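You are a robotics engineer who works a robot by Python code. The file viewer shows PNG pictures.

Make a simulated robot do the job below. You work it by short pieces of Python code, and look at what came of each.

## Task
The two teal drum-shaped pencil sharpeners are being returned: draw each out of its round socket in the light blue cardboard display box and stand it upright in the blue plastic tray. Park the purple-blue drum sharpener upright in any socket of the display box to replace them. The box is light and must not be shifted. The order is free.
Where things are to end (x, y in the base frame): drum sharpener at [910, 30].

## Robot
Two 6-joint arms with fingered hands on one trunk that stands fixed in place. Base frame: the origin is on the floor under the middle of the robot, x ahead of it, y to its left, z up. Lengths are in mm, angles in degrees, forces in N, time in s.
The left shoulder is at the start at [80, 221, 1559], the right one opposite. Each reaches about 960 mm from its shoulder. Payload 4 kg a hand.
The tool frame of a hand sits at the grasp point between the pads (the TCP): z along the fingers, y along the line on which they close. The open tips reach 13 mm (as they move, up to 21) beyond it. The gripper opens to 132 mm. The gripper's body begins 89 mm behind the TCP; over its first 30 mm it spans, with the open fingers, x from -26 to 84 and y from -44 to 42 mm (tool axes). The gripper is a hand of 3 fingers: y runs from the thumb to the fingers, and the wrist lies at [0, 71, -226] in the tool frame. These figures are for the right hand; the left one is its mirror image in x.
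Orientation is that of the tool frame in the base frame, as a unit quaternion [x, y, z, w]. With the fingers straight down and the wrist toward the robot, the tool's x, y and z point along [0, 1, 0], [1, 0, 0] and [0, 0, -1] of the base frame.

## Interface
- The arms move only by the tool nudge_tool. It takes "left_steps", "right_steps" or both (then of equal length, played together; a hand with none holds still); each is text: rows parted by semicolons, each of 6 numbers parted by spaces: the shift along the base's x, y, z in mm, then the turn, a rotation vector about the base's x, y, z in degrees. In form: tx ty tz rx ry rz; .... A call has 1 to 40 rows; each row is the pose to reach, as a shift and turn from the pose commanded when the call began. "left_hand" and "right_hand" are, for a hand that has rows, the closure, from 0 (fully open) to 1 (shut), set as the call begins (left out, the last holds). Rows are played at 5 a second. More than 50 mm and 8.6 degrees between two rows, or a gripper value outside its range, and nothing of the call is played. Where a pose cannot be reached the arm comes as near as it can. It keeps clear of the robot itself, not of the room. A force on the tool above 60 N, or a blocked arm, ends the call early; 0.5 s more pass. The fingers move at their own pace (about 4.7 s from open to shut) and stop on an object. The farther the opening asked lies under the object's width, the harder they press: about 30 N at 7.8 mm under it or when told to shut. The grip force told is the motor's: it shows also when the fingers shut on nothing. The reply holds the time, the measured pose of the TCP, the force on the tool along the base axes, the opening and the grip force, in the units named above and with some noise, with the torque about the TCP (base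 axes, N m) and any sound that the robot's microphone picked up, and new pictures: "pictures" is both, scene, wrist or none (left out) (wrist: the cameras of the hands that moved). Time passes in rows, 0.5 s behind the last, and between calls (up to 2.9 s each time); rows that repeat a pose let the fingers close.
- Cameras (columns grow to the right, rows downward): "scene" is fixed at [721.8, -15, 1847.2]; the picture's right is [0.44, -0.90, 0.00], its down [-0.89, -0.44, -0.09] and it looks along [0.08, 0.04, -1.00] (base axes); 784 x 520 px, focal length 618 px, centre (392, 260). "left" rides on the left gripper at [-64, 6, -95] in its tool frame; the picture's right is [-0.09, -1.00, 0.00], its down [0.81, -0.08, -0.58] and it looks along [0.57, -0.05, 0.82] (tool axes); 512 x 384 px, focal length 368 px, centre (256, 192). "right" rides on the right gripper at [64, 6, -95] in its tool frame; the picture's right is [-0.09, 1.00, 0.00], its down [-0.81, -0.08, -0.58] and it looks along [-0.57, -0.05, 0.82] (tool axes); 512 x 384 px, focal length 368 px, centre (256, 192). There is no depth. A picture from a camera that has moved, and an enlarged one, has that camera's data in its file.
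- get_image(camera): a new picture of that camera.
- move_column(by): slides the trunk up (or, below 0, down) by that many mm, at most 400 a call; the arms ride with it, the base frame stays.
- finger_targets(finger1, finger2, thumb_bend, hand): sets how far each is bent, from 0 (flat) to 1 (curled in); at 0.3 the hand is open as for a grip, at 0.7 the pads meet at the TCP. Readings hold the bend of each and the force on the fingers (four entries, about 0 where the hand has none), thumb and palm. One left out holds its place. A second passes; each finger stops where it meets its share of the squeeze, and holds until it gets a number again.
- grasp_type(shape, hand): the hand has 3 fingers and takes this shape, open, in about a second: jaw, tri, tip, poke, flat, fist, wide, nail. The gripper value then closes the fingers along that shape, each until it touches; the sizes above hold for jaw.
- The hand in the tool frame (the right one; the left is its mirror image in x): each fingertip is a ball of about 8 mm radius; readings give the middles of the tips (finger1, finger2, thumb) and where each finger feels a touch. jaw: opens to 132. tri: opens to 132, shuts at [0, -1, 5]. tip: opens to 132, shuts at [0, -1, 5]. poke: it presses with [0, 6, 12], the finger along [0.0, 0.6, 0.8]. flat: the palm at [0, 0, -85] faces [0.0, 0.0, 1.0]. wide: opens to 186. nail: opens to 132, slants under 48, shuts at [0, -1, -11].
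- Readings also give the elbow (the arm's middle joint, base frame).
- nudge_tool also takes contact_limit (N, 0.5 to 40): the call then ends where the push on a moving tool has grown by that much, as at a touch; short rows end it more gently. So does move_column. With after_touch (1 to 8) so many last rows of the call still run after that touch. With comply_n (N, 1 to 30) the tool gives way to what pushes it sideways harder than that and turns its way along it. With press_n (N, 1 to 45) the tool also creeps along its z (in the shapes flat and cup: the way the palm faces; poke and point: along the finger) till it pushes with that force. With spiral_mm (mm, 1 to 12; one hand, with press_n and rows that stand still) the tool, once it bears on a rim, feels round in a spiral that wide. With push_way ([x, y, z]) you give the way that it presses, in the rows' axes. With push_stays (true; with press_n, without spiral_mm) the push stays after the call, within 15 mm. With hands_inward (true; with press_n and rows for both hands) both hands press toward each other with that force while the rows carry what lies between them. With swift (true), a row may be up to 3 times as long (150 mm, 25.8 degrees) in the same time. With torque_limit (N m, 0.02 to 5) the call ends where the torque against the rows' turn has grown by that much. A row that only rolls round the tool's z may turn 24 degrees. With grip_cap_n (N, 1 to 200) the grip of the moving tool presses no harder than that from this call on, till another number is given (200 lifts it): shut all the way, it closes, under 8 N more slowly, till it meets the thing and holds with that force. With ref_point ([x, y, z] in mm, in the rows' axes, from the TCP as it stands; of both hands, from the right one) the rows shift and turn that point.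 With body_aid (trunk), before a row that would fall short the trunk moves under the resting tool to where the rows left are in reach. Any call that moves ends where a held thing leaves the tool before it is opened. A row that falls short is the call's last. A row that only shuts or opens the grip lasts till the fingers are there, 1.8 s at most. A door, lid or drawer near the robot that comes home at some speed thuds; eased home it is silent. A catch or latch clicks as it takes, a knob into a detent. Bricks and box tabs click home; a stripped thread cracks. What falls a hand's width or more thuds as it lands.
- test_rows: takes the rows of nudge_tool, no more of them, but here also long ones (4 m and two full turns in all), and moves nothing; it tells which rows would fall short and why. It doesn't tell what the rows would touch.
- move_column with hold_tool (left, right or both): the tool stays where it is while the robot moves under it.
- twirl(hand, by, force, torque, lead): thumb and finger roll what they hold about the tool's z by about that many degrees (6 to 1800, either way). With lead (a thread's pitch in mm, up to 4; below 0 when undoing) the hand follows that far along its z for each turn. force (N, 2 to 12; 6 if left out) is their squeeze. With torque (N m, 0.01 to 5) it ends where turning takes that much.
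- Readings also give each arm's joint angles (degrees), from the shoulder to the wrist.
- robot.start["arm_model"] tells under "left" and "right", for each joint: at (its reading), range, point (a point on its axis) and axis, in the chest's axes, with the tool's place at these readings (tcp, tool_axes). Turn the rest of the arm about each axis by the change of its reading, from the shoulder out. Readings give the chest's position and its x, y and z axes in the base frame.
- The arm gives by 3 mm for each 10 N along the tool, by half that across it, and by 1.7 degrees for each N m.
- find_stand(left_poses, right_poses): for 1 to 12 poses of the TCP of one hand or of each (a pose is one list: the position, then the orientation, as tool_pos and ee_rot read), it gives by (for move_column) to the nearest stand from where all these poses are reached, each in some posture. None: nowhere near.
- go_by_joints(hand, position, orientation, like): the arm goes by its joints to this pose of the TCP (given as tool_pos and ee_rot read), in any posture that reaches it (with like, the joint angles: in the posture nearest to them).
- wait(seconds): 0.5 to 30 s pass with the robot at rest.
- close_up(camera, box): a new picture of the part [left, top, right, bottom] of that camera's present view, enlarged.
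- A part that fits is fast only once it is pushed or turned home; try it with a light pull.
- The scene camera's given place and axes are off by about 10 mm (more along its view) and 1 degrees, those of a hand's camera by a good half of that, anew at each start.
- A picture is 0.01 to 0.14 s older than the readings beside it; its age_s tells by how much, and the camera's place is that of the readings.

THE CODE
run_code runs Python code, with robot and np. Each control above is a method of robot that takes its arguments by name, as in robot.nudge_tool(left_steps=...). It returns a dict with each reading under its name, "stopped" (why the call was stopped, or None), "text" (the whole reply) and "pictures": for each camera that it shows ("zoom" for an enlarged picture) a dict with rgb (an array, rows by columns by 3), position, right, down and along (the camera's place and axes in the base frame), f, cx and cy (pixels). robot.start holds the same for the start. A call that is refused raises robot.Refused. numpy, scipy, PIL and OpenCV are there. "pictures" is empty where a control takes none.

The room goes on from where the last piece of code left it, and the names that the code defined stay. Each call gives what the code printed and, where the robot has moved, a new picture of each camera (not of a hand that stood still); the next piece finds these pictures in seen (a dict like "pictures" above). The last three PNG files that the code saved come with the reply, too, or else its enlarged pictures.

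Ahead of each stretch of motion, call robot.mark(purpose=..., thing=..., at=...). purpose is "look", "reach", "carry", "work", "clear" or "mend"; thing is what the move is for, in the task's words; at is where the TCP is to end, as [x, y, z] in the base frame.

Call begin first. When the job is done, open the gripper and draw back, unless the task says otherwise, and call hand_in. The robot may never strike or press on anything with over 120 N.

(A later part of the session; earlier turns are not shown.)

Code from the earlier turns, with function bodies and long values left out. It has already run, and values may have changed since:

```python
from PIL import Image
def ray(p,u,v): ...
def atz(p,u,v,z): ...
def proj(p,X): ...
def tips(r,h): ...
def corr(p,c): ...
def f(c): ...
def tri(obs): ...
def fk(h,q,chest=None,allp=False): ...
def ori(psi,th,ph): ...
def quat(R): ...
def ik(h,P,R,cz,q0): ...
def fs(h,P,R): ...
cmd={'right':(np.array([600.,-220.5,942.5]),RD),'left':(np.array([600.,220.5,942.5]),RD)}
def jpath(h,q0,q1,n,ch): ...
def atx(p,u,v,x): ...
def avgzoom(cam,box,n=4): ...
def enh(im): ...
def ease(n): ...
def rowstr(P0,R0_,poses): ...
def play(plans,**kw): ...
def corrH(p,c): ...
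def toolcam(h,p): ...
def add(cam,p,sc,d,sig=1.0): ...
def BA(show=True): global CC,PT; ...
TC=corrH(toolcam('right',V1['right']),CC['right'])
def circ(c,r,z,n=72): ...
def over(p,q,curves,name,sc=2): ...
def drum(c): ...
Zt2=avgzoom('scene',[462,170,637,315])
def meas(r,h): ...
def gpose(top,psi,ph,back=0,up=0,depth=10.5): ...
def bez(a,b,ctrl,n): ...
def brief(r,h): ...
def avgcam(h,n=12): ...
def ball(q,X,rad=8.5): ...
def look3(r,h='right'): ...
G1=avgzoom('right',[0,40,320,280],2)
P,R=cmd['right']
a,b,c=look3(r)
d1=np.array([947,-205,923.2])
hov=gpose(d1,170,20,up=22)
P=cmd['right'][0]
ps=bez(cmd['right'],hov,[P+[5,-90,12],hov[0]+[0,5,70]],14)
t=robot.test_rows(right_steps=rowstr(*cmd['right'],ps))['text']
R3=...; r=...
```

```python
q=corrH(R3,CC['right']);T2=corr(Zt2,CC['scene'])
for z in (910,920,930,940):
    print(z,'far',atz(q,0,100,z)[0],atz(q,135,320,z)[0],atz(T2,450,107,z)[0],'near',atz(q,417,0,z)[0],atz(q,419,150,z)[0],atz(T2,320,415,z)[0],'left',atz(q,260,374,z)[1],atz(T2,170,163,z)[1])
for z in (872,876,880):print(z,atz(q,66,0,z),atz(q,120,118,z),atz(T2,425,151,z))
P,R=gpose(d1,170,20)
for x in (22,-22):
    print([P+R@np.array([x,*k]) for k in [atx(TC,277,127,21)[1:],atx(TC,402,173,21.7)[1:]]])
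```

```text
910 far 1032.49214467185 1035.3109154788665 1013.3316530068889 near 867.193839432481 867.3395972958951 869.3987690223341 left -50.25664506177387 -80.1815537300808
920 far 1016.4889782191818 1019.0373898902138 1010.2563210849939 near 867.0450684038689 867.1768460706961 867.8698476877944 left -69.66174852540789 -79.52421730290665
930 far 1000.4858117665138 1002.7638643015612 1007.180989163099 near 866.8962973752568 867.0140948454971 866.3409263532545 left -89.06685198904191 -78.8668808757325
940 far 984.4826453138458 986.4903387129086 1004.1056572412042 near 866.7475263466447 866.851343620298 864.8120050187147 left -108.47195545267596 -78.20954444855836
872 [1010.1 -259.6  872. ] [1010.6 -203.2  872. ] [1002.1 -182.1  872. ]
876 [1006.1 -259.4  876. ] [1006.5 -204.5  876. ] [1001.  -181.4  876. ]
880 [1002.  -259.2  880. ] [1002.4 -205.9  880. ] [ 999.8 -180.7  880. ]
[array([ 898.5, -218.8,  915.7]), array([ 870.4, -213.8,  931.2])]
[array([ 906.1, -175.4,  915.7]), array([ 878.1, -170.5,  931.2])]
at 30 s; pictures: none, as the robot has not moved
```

```python
d1=np.array([959,-205,923.2])
ps=[gpose(d1,171,20,back=b,up=u) for b,u in [(8,20),(3,15.5),(0.5,10),(0,6),(0,4),(0,2.8),(0,1.8),(0,0.9),(0,0),(0,-0.8),(0,-1.6)]]
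t=robot.test_rows(right_steps=rowstr(*cmd['right'],ps))['text'];print(t)
if 'fall short' not in t:
    r=play({'right':ps},contact_limit=2);brief(r,'right')
    R4=avgzoom('right',[0,0,512,384],3);Image.fromarray(enh(R4['rgb'])).resize((1024,768),Image.LANCZOS).save('z0.png')
```

```text
every row is in reach
right fingertips at the last pose, as now bent (base frame): [[935.0, -214.0, 910.0], [938.0, -191.0, 911.0], [984.0, -210.0, 914.0]]
stopped in row 7 (right hand): the force on the tool changed by as much as was asked; the commanded pose now lies on the row's line, as far along as the tool got 32.2 {'tool_pos': [932.1, -202.5, 907.9], 'ee_rot': [-0.64, 0.748, -0.131, 0.113], 'force': [0.4, -0.5, 0.9], 'ft_torque': [-0.02, -0.04, -0.02], 'grip_width': 35.1, 'finger_force': 4.5, 'shape': 'fingers', 'bend': [0.8, 0.8, 0.41], 'finger forces': [2.0, 2.5, 0.0, 0.1, 4.2, 0.0], 'fingertips': [[12.0, -8.7, -9.1], [-11.8, -7.5, -9.0], [0.5, -56.1, 4.5]], 'touch': [[7.7, -13.9, -2.4], [-6.8, -13.3, -3.4], [0.1, -50.6, -5.1]], 'joint angles': [-3.4, 69.8, 0.0, 32.1, -15.7, -43.4, -162.2], 'elbow': [443.7, -198.8, 1065.0], "joints allow a turn about the tool's z of": [20.0, 0.0]} [5.0, -0.3, 1159.2]
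cmd [ 932.1 -202.5  907.9]
at 32 s; pictures: scene, right, z0.png
```

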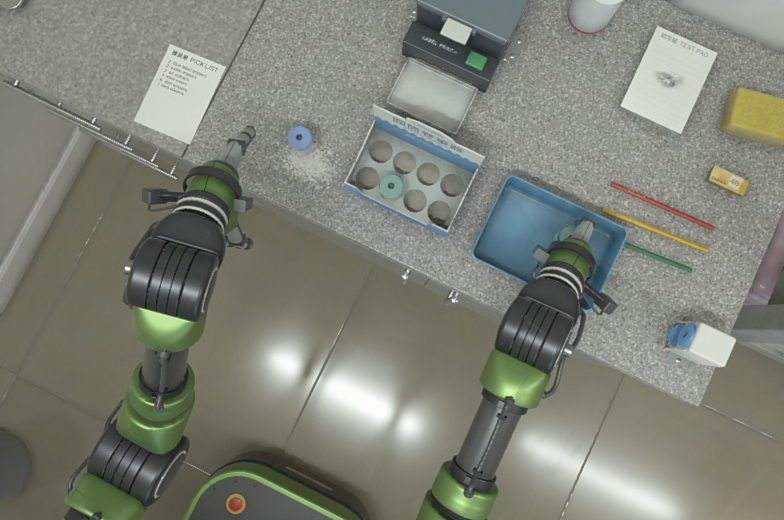

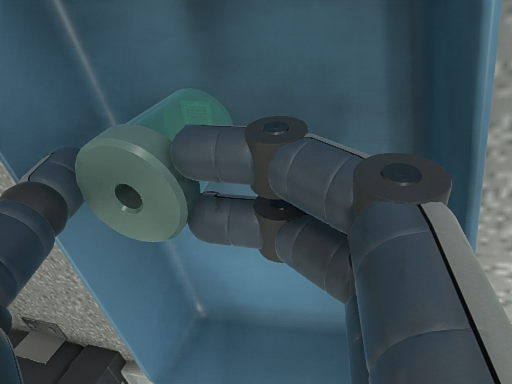

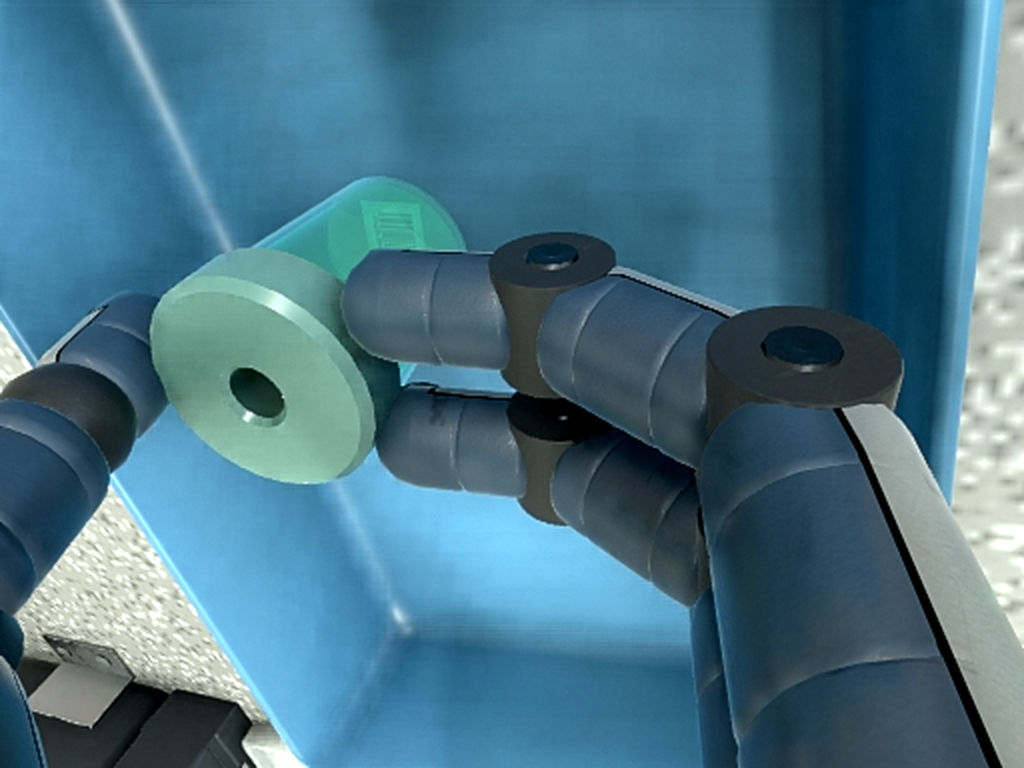

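```python
cmd['right']=gpose(d1,171,20,up=5.0)
tL=np.array([913.9,70.9,923.2])
for o in [(188,20),(190,21),(190,22)]:print(o,ik('right',*gpose(tL,*o),1158,r['right_joint angles']),ik('right',*gpose(tL,*o,up=70),1158,r['right_joint angles']))
robot.mark(purpose='clear',thing='teal drum-shaped pencil sharpener',at=[928,-200,945])
r=robot.finger_targets(thumb_bend=0.365,hand='right');brief(r,'right')
if r['right_finger forces'][4]<0.4:
    r=play({'right':[gpose(d1,171,20,back=b,up=u) for b,u in [(2,6),(3,10),(3,19),(3,31),(3,42)]]});brief(r,'right')
```

```text
(188, 20) (array([ -21.9,   72.7,    0. ,   24.9,  -19. ,  -39.9, -158.2]), np.float64(9.613686391988733e-13)) (array([ -21.9,   76.5,    0. ,   28.8,  -16.5,  -47.2, -161.5]), np.float64(5.220898608906957e-13))
(190, 21) (array([ -21.5,   70.2,    0. ,   29.8,  -15.6,  -40.5, -162.4]), np.float64(3.6480390557679126e-13)) (array([ -21.5,   74.2,    0. ,   33.1,  -13.7,  -47.6, -165. ]), np.float64(7.724616586995447e-13))
(190, 22) (array([ -21.6,   68.7,    0. ,   32.4,  -15.8,  -40.6, -162.4]), np.float64(3.371002719394566e-13)) (array([ -21.6,   72.8,    0. ,   35.5,  -13.9,  -47.7, -165.1]), np.float64(4.00506761288859e-13))
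None 33.4 {'tool_pos': [932.1, -202.5, 907.6], 'ee_rot': [-0.64, 0.749, -0.131, 0.112], 'force': [0.0, 0.2, 0.4], 'mean force': [-0.03, -0.09, 0.13], 'ft_torque': [0.03, 0.0, -0.01], 'grip_width': 43.7, 'finger_force': 0.5, 'shape': 'fingers', 'bend': [0.8, 0.8, 0.36], 'finger forces': [0.1, 0.1, 0.0, 0.1, 0.4, 0.0], 'fingertips': [[12.0, -8.7, -9.1], [-11.2, -7.3, -8.4], [0.0, -64.6, 4.5]], 'joint angles': [-3.4, 69.9, 0.0, 32.0, -15.6, -43.5, -162.2], 'elbow': [443.5, -197.7, 1065.8]} [5.2, -0.3, 1159.3]
cmd [ 931.6 -200.7  907.7]
at 33 s; pictures: scene, right
```

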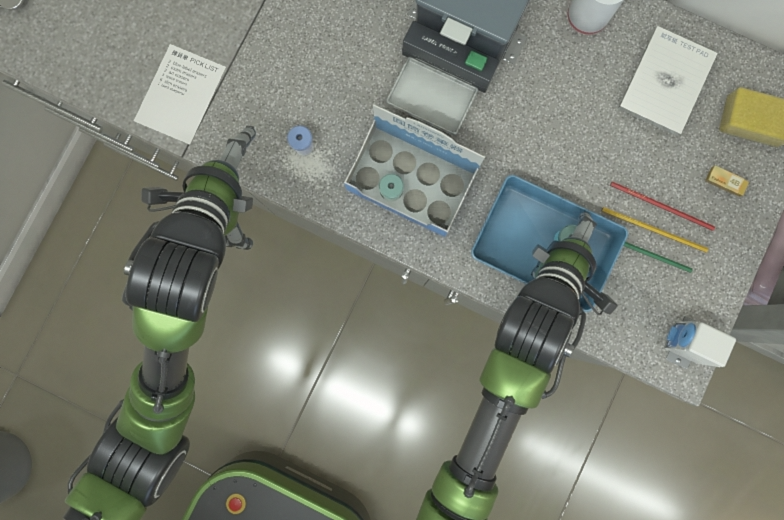

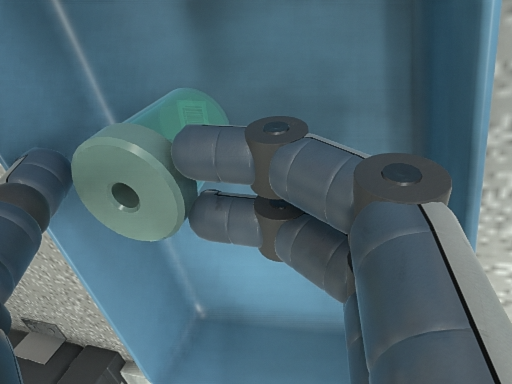

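```python
r=play({'right':[gpose(d1,171,20,back=b,up=u) for b,u in [(1.5,7),(2,13),(2,23),(2,35),(4,46)]]});print(r['stopped'],r['right_tool_pos'],r['right_force'])
F=np.array([0.2,-7.9,-8.7])
hov=gpose(tL,189,21,back=3.2,up=24,depth=10)
robot.mark(purpose='reach',thing='teal drum-shaped pencil sharpener',at=[float(x) for x in gpose(tL,189,21,depth=10)[0].round()])
P=cmd['right'][0]
ps=bez(cmd['right'],hov,[P+[-55,40,25],hov[0]+[-5,-25,50]],14)
for p in ps:print(p[0],'thumb',p[0]+p[1]@[0,-64.6,4.5],ik('right',*p,1158,r['right_joint angles'])[0])
t=robot.test_rows(right_steps=rowstr(*cmd['right'],ps+[gpose(tL,189,21,depth=10)]))['text'];print(t)
if 'fall short' not in t and not r['stopped']:
    r=play({'right':ps});brief(r,'right');_=look3(r)
```

```text
None [928.6, -202.1, 948.3] [0.4, 0.6, 0.5]
[ 921.7 -194.9  951.4] thumb [ 983.3 -203.9  969.4] [  -3.7   69.     0.    40.7  -13.5  -51.  -165.4]
[ 914.2 -185.5  955. ] thumb [ 975.9 -193.5  972.9] [  -4.3   67.1    0.    45.3  -12.7  -53.5 -166.5]
[ 906.  -170.7  958.7] thumb [ 967.9 -177.4  976.8] [  -5.4   65.5    0.    49.3  -12.1  -55.8 -167.3]
[ 898.3 -150.   962.2] thumb [ 960.2 -155.2  980.3] [  -6.9   64.3    0.    52.5  -12.   -57.6 -167.6]
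[ 891.6 -123.9  964.8] thumb [ 953.7 -127.4  983. ] [  -8.9   63.6    0.    54.3  -12.3  -58.7 -167.4]
[886.5 -93.6 966.1] thumb [948.6 -95.4 984.4] [ -11.2   63.5    0.    54.7  -13.   -59.1 -166.8]
[883.  -61.3 965.6] thumb [945.1 -61.3 984. ] [ -13.6   63.9    0.    53.7  -13.8  -58.6 -165.9]
[881.  -29.3 963.3] thumb [943.  -27.5 981.8] [ -15.9   64.8    0.    51.5  -14.7  -57.3 -164.8]
[880.3  -0.2 959. ] thumb [942.2   3.4 977.6] [ -17.9   65.9    0.    48.2  -15.5  -55.3 -163.7]
[880.5  24.3 953. ] thumb [942.2  29.5 971.7] [ -19.5   67.2    0.    44.5  -16.2  -52.9 -162.8]
[881.1  42.8 946. ] thumb [942.7  49.5 964.8] [ -20.7   68.4    0.    40.8  -16.5  -50.3 -162.1]
[882.   55.4 938.5] thumb [943.4  63.4 957.4] [ -21.4   69.3    0.    37.6  -16.5  -47.9 -161.8]
[882.7  62.7 931.6] thumb [944.   71.7 950.5] [ -21.7   69.8    0.    35.3  -16.3  -46.  -161.9]
[883.3  66.3 926.2] thumb [944.5  75.9 945.2] [ -21.8   70.     0.    34.   -16.   -44.8 -162.2]
every row is in reach
right fingertips at the last pose, as now bent (base frame): [[894.0, 55.0, 914.0], [889.0, 78.0, 912.0], [949.0, 75.0, 922.0]]
None 38.9 {'tool_pos': [882.2, 65.8, 926.4], 'ee_rot': [0.748, -0.638, 0.117, -0.139], 'force': [0.6, 0.0, -0.5], 'ft_torque': [-0.02, -0.02, 0.02], 'grip_width': 44.4, 'finger_force': 0.1, 'shape': 'fingers', 'bend': [0.8, 0.8, 0.36], 'finger forces': [0.0, 0.0, 0.0, 0.0, 0.0, 0.0], 'fingertips': [[12.0, -8.7, -9.1], [-11.2, -7.3, -8.4], [0.3, -66.2, 3.9]], 'joint angles': [-21.9, 69.4, 0.0, 35.6, -15.8, -45.4, -162.4], 'elbow': [417.9, -84.3, 1064.8], "joints allow a turn about the tool's z of": [20.0, 0.0]} [4.9, 1.1, 1158.9]
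cmd [883.3  66.3 926.2]
[[888.9  54.7 938. ]
 [884.2  77.4 936.9]
 [944.7  75.5 946.4]]
at 39 s; pictures: scene, right, z0.png, z1.png, z2.png
```

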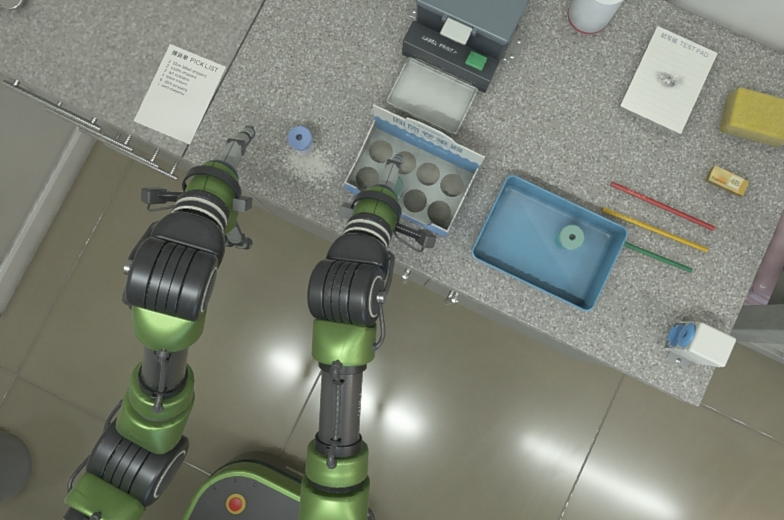

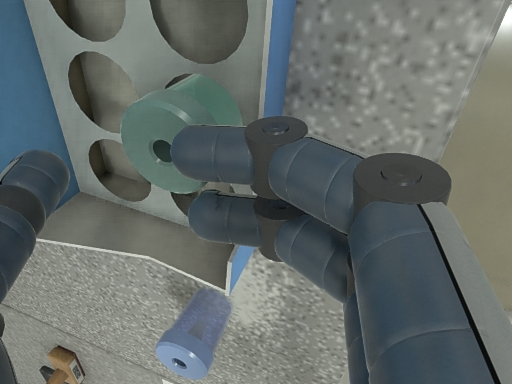

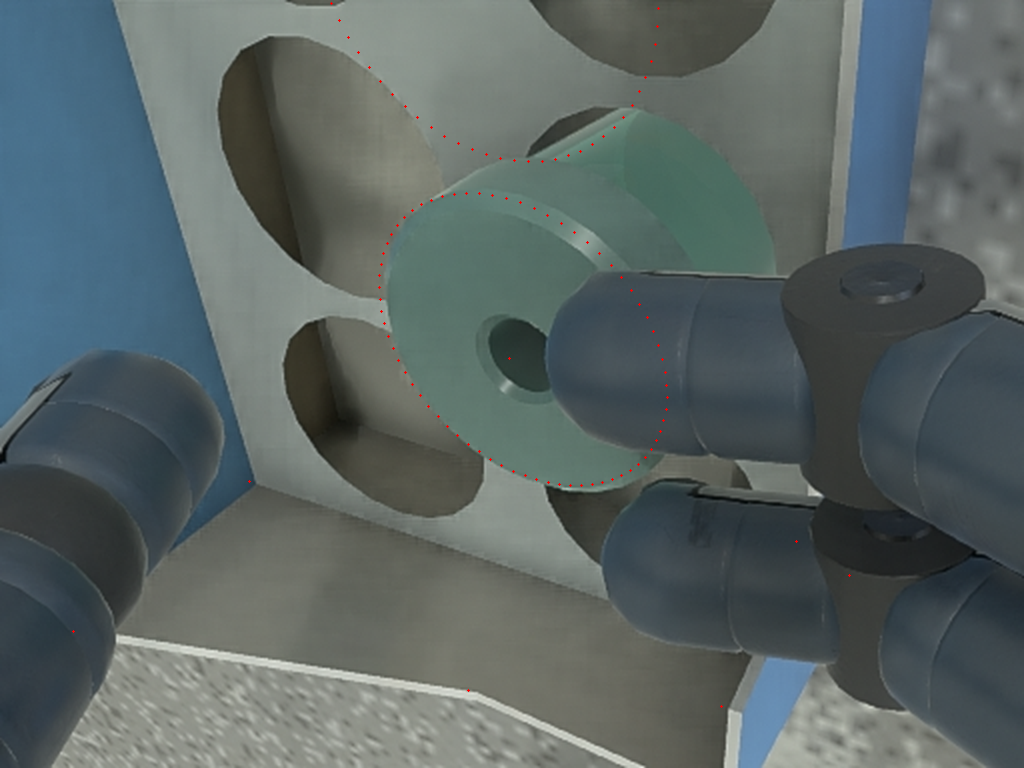

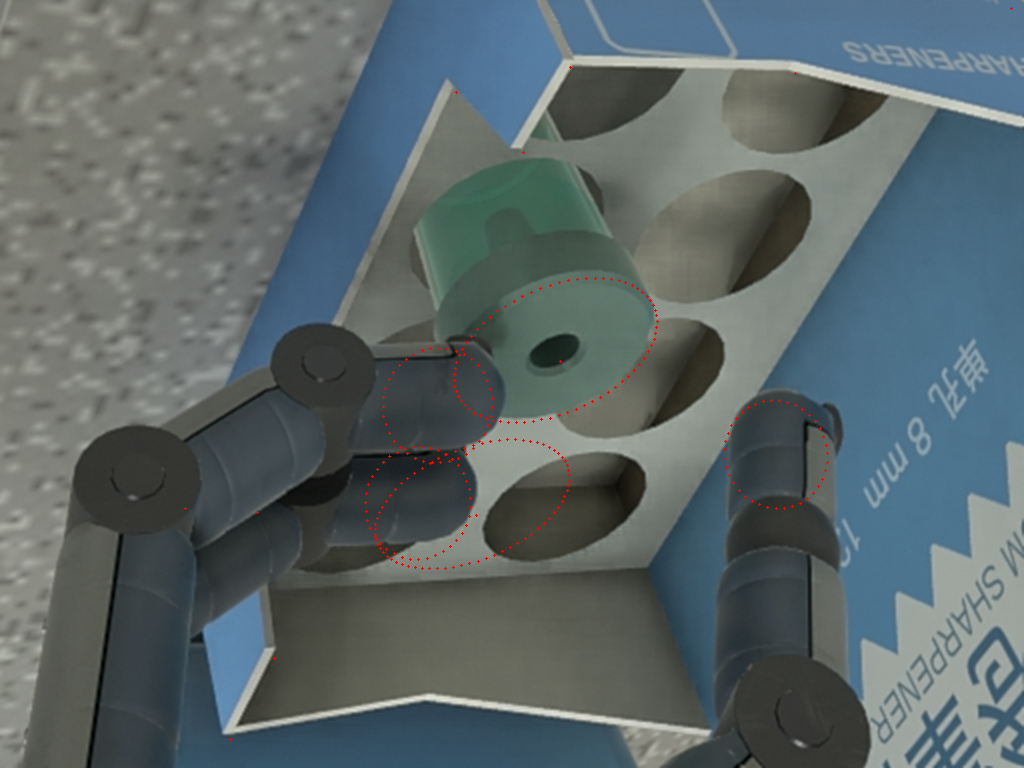

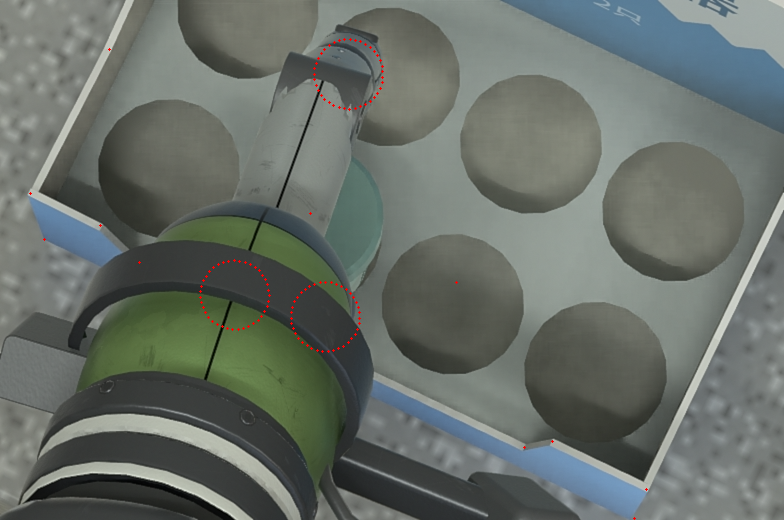

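```python
ps=[gpose(tL,189,21,back=b,up=u,depth=10.3) for b,u in [(3.8,18),(4,12),(3.6,6),(2.3,2),(0.8,0)]]
r=play({'right':ps},contact_limit=4);brief(r,'right')
if not r['stopped']:
    r=robot.finger_targets(thumb_bend=0.47,hand='right');brief(r,'right')
G2,_,_=look3(r)
```

```text
None 40.5 {'tool_pos': [885.7, 65.5, 901.2], 'ee_rot': [0.748, -0.638, 0.117, -0.139], 'force': [0.4, -0.7, 0.7], 'ft_torque': [0.01, 0.0, -0.01], 'grip_width': 44.4, 'finger_force': 0.1, 'shape': 'fingers', 'bend': [0.8, 0.8, 0.36], 'finger forces': [0.0, 0.0, 0.1, 0.1, 0.1, 0.0], 'fingertips': [[12.0, -8.7, -9.1], [-11.2, -7.3, -8.4], [0.3, -66.2, 3.9]], 'joint angles': [-21.8, 69.4, 0.0, 31.6, -16.9, -41.6, -160.9], 'elbow': [418.8, -87.9, 1064.7], "joints allow a turn about the tool's z of": [10.0, 0.0]} [5.0, 1.2, 1158.9]
cmd [885.7  66.6 901.9]
None 41.7 {'tool_pos': [887.7, 65.9, 902.1], 'ee_rot': [0.747, -0.639, 0.119, -0.139], 'force': [-0.1, -0.9, 1.7], 'mean force': [-0.1, 0.01, 0.48], 'ft_torque': [-0.01, 0.01, 0.01], 'grip_width': 33.9, 'finger_force': 4.9, 'shape': 'fingers', 'bend': [0.8, 0.79, 0.42], 'finger forces': [1.8, 2.9, 0.0, 0.0, 4.7, 0.1], 'fingertips': [[12.1, -8.4, -8.0], [-11.7, -6.7, -7.3], [0.3, -54.1, 5.0]], 'touch': [[6.9, -12.6, -2.0], [-8.8, -13.3, -3.2], [-1.6, -48.5, -4.4]], 'joint angles': [-21.8, 69.4, 0.0, 31.6, -16.9, -41.5, -160.9], 'elbow': [418.8, -87.9, 1064.7]} [4.7, 1.1, 1158.9]
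cmd [885.7  66.6 901.9]
[[894.5  54.7 912.6]
 [889.5  78.  911.3]
 [939.4  73.7 916.9]]
at 42 s; pictures: scene, right, z0.png, z1.png, z2.png
```

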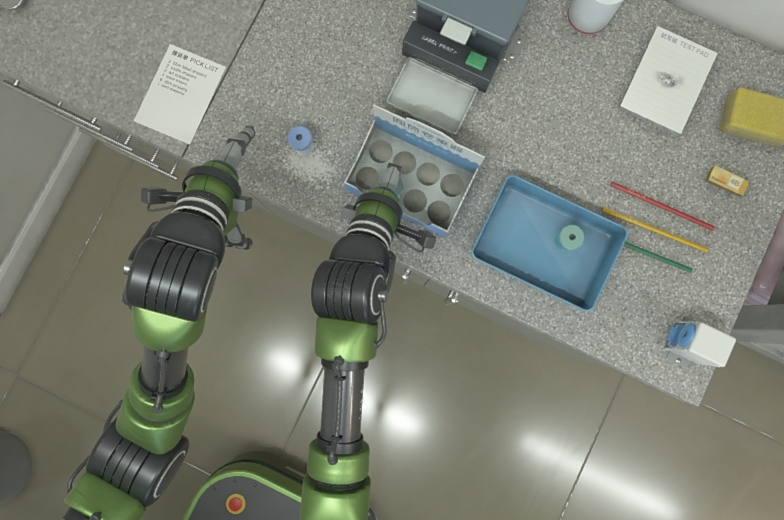

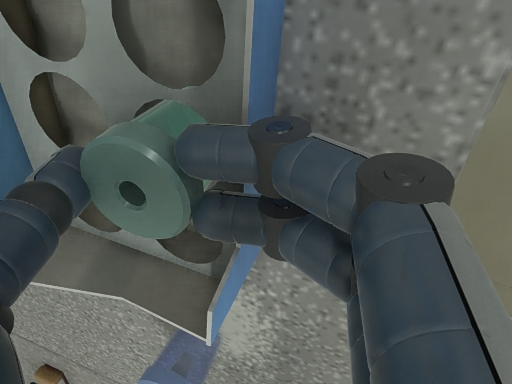

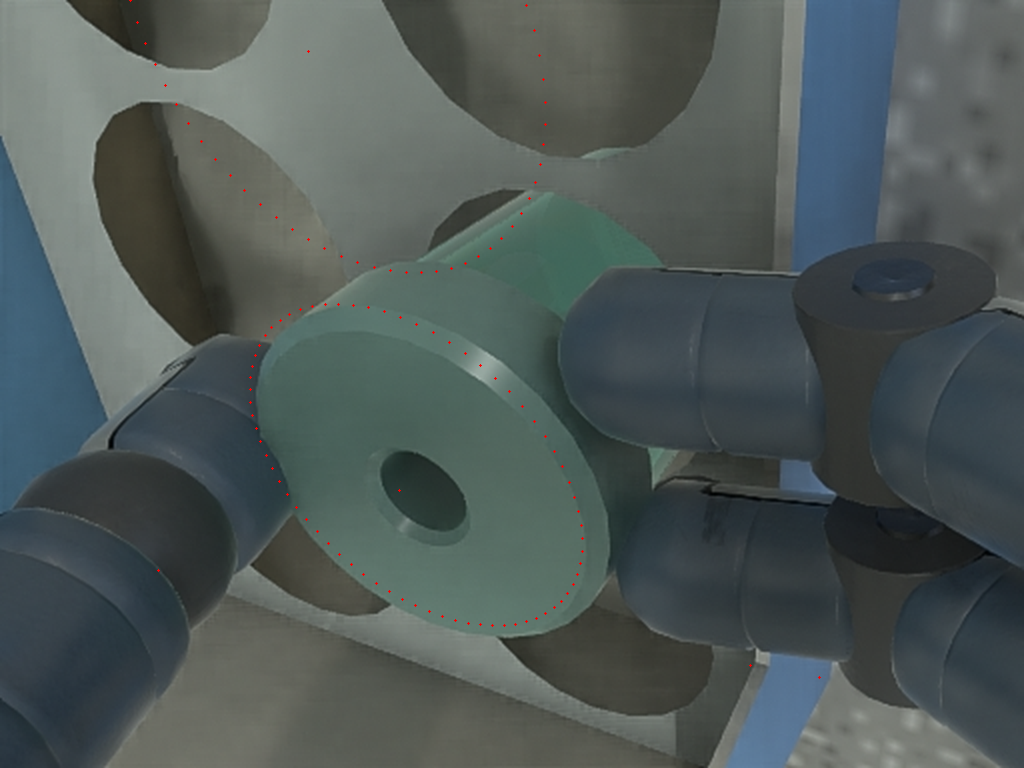

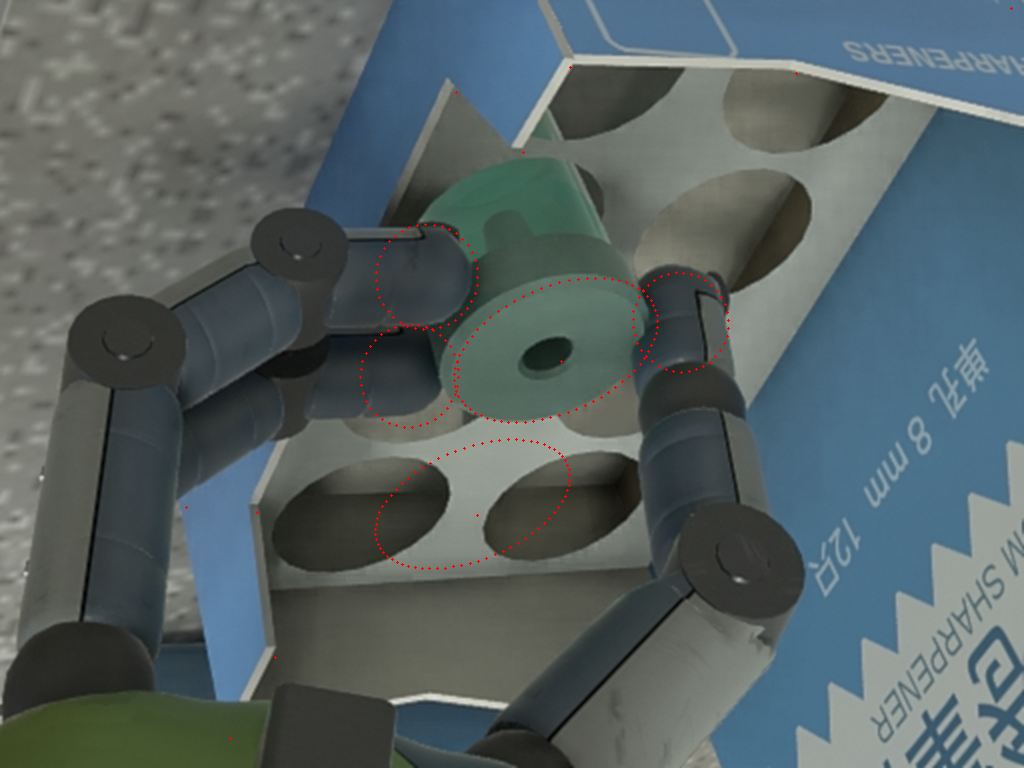

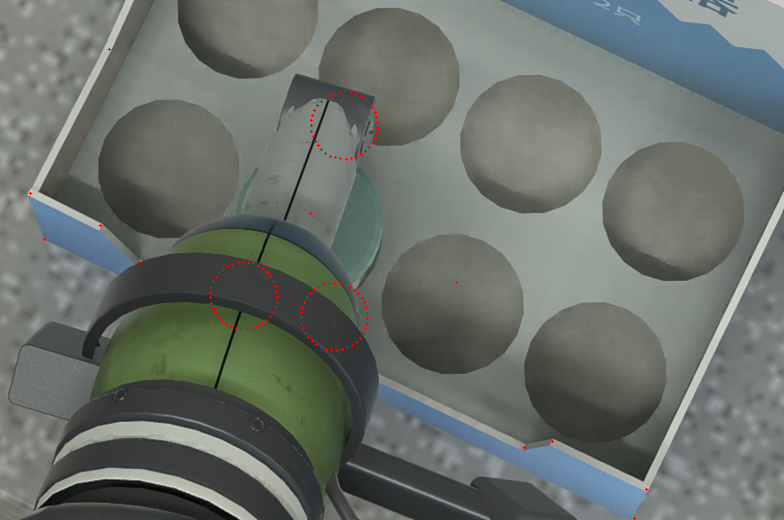

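```python
d2=np.array([958,-140,923.2])
hov=gpose(d2,175,21,up=18,depth=10.3)
robot.mark(purpose='carry',thing='teal drum-shaped pencil sharpener',at=[float(x) for x in gpose(d2,175,21,up=5,depth=10.3)[0].round()])
P,R=cmd['right']
ps=[(P+[1.1*min(1,u/5),0.1,u],R) for u in (3,8,14,21,29,40,53,66)]
ps+=bez(ps[-1],hov,[ps[-1][0]+[0,-25,35],ps[-1][0]+[10,-130,15],hov[0]+[0,0,70]],14)
for p in ps:print(p[0],ik('right',*p,1158,r['right_joint angles'])[0])
t=robot.test_rows(right_steps=rowstr(*cmd['right'],ps))['text'];print(t)
if 'fall short' not in t:
    r=play({'right':ps});brief(r,'right')
    a=avgzoom('right',[0,40,320,280],2);Image.fromarray(np.hstack([G2['rgb'],a['rgb']])).save('z0.png')
    c=avgzoom('scene',[340,150,470,237],2);over(c,corr(c,CC['scene']),[np.array(list(PT.values()))],'z2.png',1)
```

```text
[886.3  66.7 904.9] [ -21.8   70.4    0.    29.6  -17.2  -40.9 -160.6]
[886.8  66.7 909.9] [ -21.8   70.8    0.    29.7  -17.   -41.3 -160.8]
[886.8  66.7 915.9] [ -21.8   71.     0.    30.2  -16.8  -42.  -161.1]
[886.8  66.7 922.9] [ -21.8   71.3    0.    30.7  -16.5  -42.9 -161.5]
[886.8  66.7 930.9] [ -21.8   71.7    0.    31.2  -16.3  -43.7 -161.8]
[886.8  66.7 941.9] [ -21.8   72.4    0.    31.7  -15.9  -44.8 -162.3]
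[886.8  66.7 954.9] [ -21.8   73.2    0.    32.1  -15.6  -46.1 -162.8]
[886.8  66.7 967.9] [ -21.8   74.2    0.    32.3  -15.3  -47.2 -163.2]
[886.8  62.4 972.7] [ -21.5   74.     0.    33.4  -15.4  -48.2 -163.2]
[887.3  54.1 978.1] [ -21.1   73.6    0.    35.2  -15.4  -49.5 -163.4]
[888.4  41.  982.9] [ -20.2   73.     0.    37.5  -15.1  -51.1 -163.8]
[890.5  22.7 986.3] [ -19.    72.1    0.    39.9  -14.6  -52.5 -164.5]
[893.8   0.  987.7] [ -17.4   71.2    0.    41.9  -13.9  -53.6 -165.3]
[898.5 -25.6 987.3] [ -15.5   70.6    0.    43.2  -13.2  -54.1 -166.2]
[904.1 -52.1 984.8] [ -13.5   70.3    0.    43.5  -12.5  -53.9 -166.9]
[910.4 -77.1 980.4] [ -11.7   70.2    0.    42.7  -12.   -53.  -167.4]
[916.6 -98.7 973.7] [ -10.1   70.5    0.    41.1  -11.9  -51.6 -167.4]
[ 922.1 -115.6  964.8] [  -8.9   70.7    0.    39.   -12.2  -49.8 -166.9]
[ 926.3 -127.2  953.9] [  -8.1   70.9    0.    36.8  -12.9  -47.9 -165.9]
[ 928.9 -133.9  941.8] [  -7.7   70.9    0.    34.8  -14.   -46.  -164.6]
[ 930.1 -136.8  929.8] [  -7.6   70.6    0.    33.3  -15.2  -44.5 -163.1]
[ 930.4 -137.4  919.9] [  -7.7   70.3    0.    32.3  -16.3  -43.4 -161.8]
every row is in reach
right fingertips at the last pose, as now bent (base frame): [[934.0, -151.0, 930.0], [935.0, -127.0, 930.0], [982.0, -143.0, 934.0]]
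None 47.4 {'tool_pos': [931.1, -138.6, 920.0], 'ee_rot': [-0.665, 0.725, -0.133, 0.122], 'force': [-0.3, 0.3, 0.1], 'ft_torque': [0.02, 0.0, -0.01], 'grip_width': 33.3, 'finger_force': 5.7, 'shape': 'fingers', 'bend': [0.8, 0.8, 0.42], 'finger forces': [2.7, 2.9, 0.0, 0.0, 5.3, 0.1], 'fingertips': [[11.7, -9.1, -7.7], [-12.6, -8.0, -7.6], [0.3, -54.1, 5.0]], 'touch': [[7.2, -14.1, -2.4], [-9.0, -12.9, -3.4], [-0.9, -48.5, -4.0]], 'joint angles': [-7.6, 70.2, 0.0, 33.0, -15.8, -43.8, -162.2], 'elbow': [440.2, -173.6, 1068.3], "joints allow a turn about the tool's z of": [20.0, 0.0]} [5.1, 0.6, 1158.9]
cmd [ 930.4 -137.4  919.9]
at 47 s; pictures: scene, right, z0.png, z2.png
```

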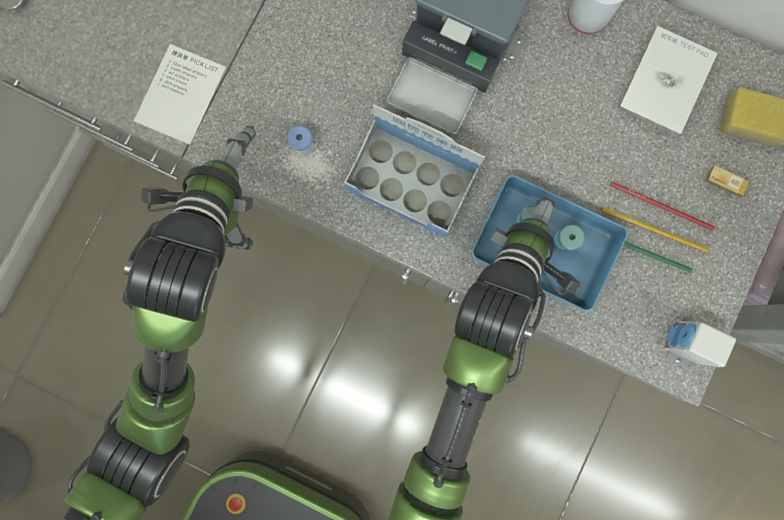

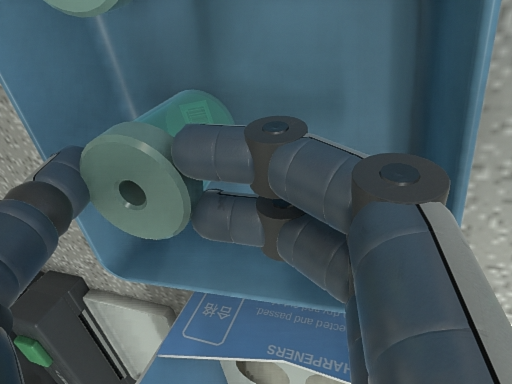

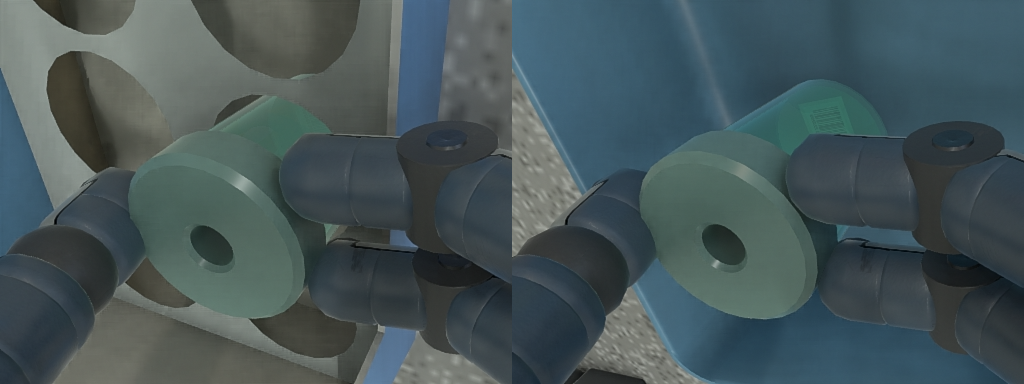

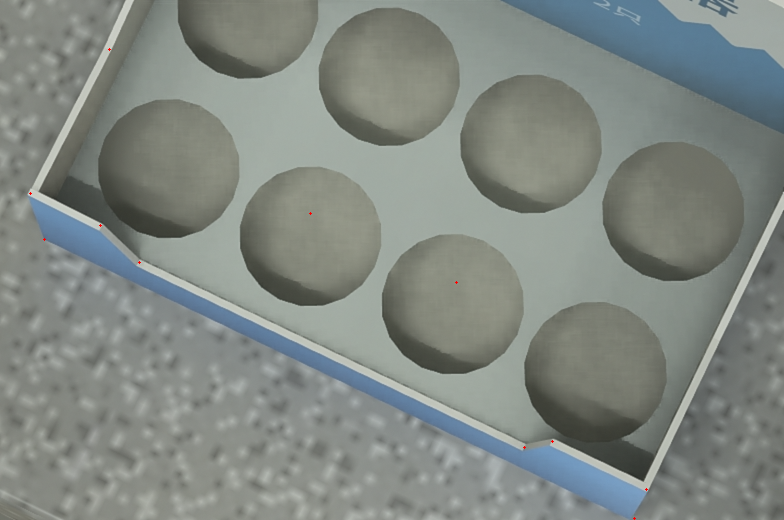

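```python
ps=[gpose(d2,175,21,up=u,depth=10.3) for u in (13.5,10,8,6.8,5.9,5.1,4.3,3.5,2.7)]
r=play({'right':ps},contact_limit=1.8);brief(r,'right')
upc=r['right_tool_pos'][2]-gpose(d2,175,21,depth=10.3)[0][2];print(upc)
if r['stopped'] and upc<7.5:
    cmd['right']=gpose(d2,175,21,up=upc,depth=10.3)
    robot.mark(purpose='clear',thing='teal drum-shaped pencil sharpener',at=[815,-170,1000])
    r=robot.finger_targets(thumb_bend=0.367,hand='right');brief(r,'right')
```

```text
stopped in row 9 (right hand): the force on the tool changed by as much as was asked; the commanded pose now lies on the row's line, as far along as the tool got 49.8 {'tool_pos': [930.7, -138.0, 907.0], 'ee_rot': [-0.665, 0.725, -0.133, 0.122], 'force': [-0.3, -0.2, 0.4], 'ft_torque': [-0.03, -0.03, 0.0], 'grip_width': 33.4, 'finger_force': 5.3, 'shape': 'fingers', 'bend': [0.8, 0.8, 0.42], 'finger forces': [3.1, 2.6, 0.1, 0.0, 5.8, 0.0], 'fingertips': [[11.6, -8.2, -8.8], [-12.6, -8.0, -7.6], [0.3, -53.7, 4.3]], 'touch': [[6.9, -14.8, -1.5], [-8.7, -13.9, -4.0], [-0.8, -48.7, -4.6]], 'joint angles': [-7.8, 69.4, 0.0, 32.4, -16.4, -42.5, -161.5], 'elbow': [441.0, -169.3, 1061.2], "joints allow a turn about the tool's z of": [20.0, 0.0]} [5.0, 0.6, 1158.8]
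cmd [ 930.7 -138.   907. ]
5.053256511933455
None 50.8 {'tool_pos': [930.8, -138.0, 906.9], 'ee_rot': [-0.665, 0.725, -0.133, 0.122], 'force': [0.1, 0.3, -0.5], 'mean force': [0.1, -0.01, 0.02], 'ft_torque': [-0.01, -0.02, 0.05], 'grip_width': 44.4, 'finger_force': 0.1, 'shape': 'fingers', 'bend': [0.8, 0.8, 0.36], 'finger forces': [0.0, 0.0, 0.1, 0.1, 0.1, 0.0], 'fingertips': [[12.4, -8.3, -8.6], [-12.6, -8.0, -7.6], [-0.2, -64.8, 3.5]], 'joint angles': [-7.8, 69.5, 0.0, 32.3, -16.4, -42.6, -161.5], 'elbow': [441.0, -169.3, 1061.2]} [5.1, 0.6, 1158.9]
cmd [ 930.4 -137.4  907. ]
at 51 s; pictures: scene, right
```

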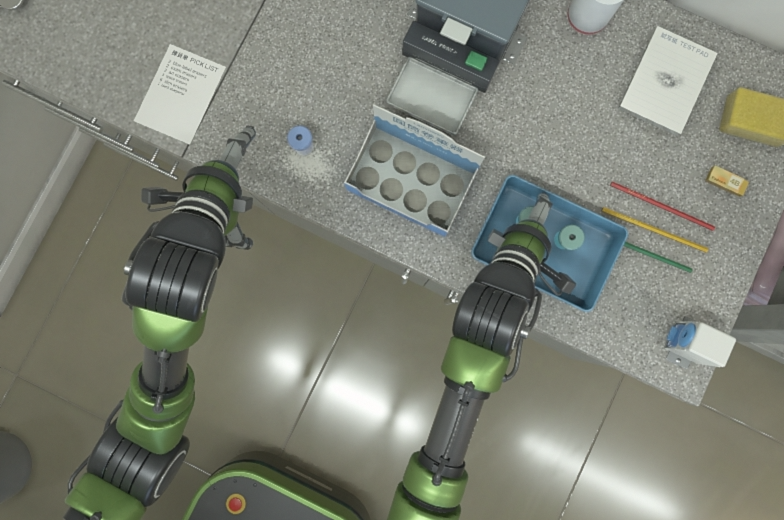

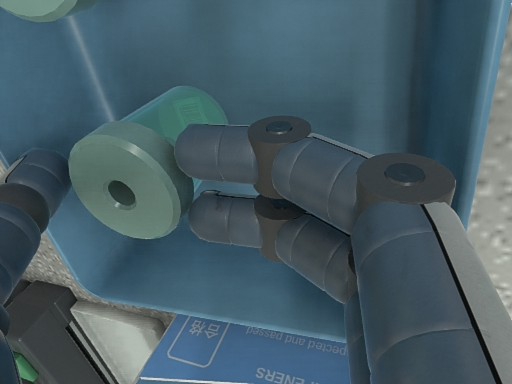

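```python
r=play({'right':[gpose(d2,175,21,back=b,up=u,depth=10.3) for b,u in [(0.5,8),(1,15),(1,26),(2,40),(7,54)]]});print(r['stopped'],r['right_tool_pos'],r['right_force'])
park=(np.array([790.,-150,1005]),ori(172,0,20))
r=play({'right':bez(cmd['right'],park,[cmd['right'][0]+[-25,0,50]],9)},right_hand=0);brief(r,'right')
pu=np.array([920.3,230.5,921.2])
F=np.array([0,-7.6,-8.3])
robot.mark(purpose='reach',thing='purple-blue drum sharpener',at=[float(x) for x in gpose(pu,192,19)[0].round()])
r=robot.finger_targets(finger1=0.80,finger2=0.80,thumb_bend=0.345,hand='left');brief(r,'left')
cmd['left']=(np.array([803.5,240,1015.]),cmd['left'][1])
hov=gpose(pu,192,19,back=4.5,up=26)
ps=bez(cmd['left'],hov,[hov[0]+[-15,0,55]],10)
print([ik('left',*p,1158,r['left_joint angles'])[0][6].round() for p in ps])
t=robot.test_rows(left_steps=rowstr(*cmd['left'],ps+[gpose(pu,192,19)]))['text'];print(t)
if 'fall short' not in t:
    r=play({'left':ps},grip_cap_n=8);brief(r,'left');r5=r
    L5=avgzoom('left',[192,40,512,280],3);q=corrH(L5,CC['left']);over(L5,q,[circ(pu,18.3,pu[2]-2)]+[ball(q,X) for X in tips(r,'left')],'z0.png')
    S5=avgzoom('scene',[255,100,355,166],2);q=corr(S5,CC['scene']);over(S5,q,[circ(pu,18.3,pu[2]-2)]+[ball(q,X) for X in tips(r,'left')],'z1.png',1)
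    u,v=proj(corrH(robot.get_image(camera='right')['pictures']['right'],CC['right']),pu);print(u,v)
    v=min(v,345);R5=avgzoom('right',[int(u-50),int(v-37),int(u+50),int(v+38)],3);q=corrH(R5,CC['right']);over(R5,q,[circ(pu,18.3,pu[2]-2)]+[ball(q,X) for X in tips(r,'left')],'z2.png')
    print(tips(r,'left'))
```

```text
None [922.2, -137.3, 957.0] [0.3, 0.9, -0.3]
None 55.7 {'tool_pos': [789.0, -150.1, 1004.3], 'ee_rot': [-0.647, 0.743, -0.131, 0.114], 'force': [-1.0, -0.8, 0.1], 'ft_torque': [-0.02, -0.03, -0.04], 'grip_width': 130.3, 'finger_force': 0.1, 'shape': 'jaw', 'bend': [0.3, 0.3, 0.31], 'finger forces': [0.0, 0.0, 0.1, 0.0, 0.0, 0.1], 'fingertips': [[12.1, 73.8, 4.8], [-12.0, 73.8, 5.2], [0.5, -74.9, 3.3]], 'joint angles': [-9.0, 52.1, 0.0, 87.6, -14.8, -80.9, -169.0], 'elbow': [392.7, -174.1, 956.5], "joints allow a turn about the tool's z of": [90.0, 0.0]} [4.7, 0.6, 1158.9]
cmd [ 790. -150. 1005.]
None 57.1 {'tool_pos': [802.2, 239.5, 1016.3], 'ee_rot': [0.795, -0.587, 0.093, -0.126], 'force': [-0.1, 0.7, -0.7], 'mean force': [0.04, 0.11, 0.15], 'ft_torque': [-0.01, 0.0, -0.01], 'grip_width': 55.3, 'finger_force': 0.0, 'shape': 'fingers', 'bend': [0.73, 0.73, 0.34], 'finger forces': [0.1, 0.0, 0.1, 0.0, 0.0, 0.1], 'fingertips': [[-12.9, 1.6, 1.2], [12.6, 1.2, 2.0], [-0.3, -69.3, 3.9]], 'joint angles': [-2.1, 56.0, 0.0, 82.4, -16.4, -82.0, -167.2], 'elbow': [413.6, 209.4, 981.3]} [4.7, 0.6, 1158.9]
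cmd [ 802.7  239.8 1015.6]
[np.float64(-167.0), np.float64(-166.0), np.float64(-166.0), np.float64(-165.0), np.float64(-165.0), np.float64(-165.0), np.float64(-165.0), np.float64(-165.0), np.float64(-165.0), np.float64(-165.0)]
every row is in reach
left fingertips at the last pose, as now bent (base frame): [[891.0, 237.0, 899.0], [896.0, 213.0, 899.0], [958.0, 239.0, 920.0]]
None 59.8 {'tool_pos': [887.5, 224.9, 926.2], 'ee_rot': [0.767, -0.62, 0.102, -0.126], 'force': [0.5, 0.2, 0.3], 'ft_torque': [-0.03, 0.01, 0.01], 'grip_width': 48.0, 'finger_force': 0.0, 'shape': 'fingers', 'bend': [0.8, 0.8, 0.34], 'finger forces': [0.0, 0.0, 0.0, 0.0, 0.0, 0.0], 'fingertips': [[-12.3, -8.0, -8.5], [12.5, -8.2, -8.9], [-0.3, -69.3, 3.9]], 'joint angles': [-2.3, 59.8, 0.0, 56.4, -14.4, -58.9, -164.9], 'elbow': [424.1, 206.6, 1004.6], "joints allow a turn about the tool's z of": [0.0, -60.0]} [4.8, 0.6, 1158.9]
cmd [888.5 223.7 926.4]
241.16477415604726 411.84982148429805
[[889.7 237.9 936.8]
 [894.9 213.7 937.3]
 [952.9 239.2 944.7]]
at 60 s; pictures: scene, right, left, z0.png, z1.png, z2.png
```

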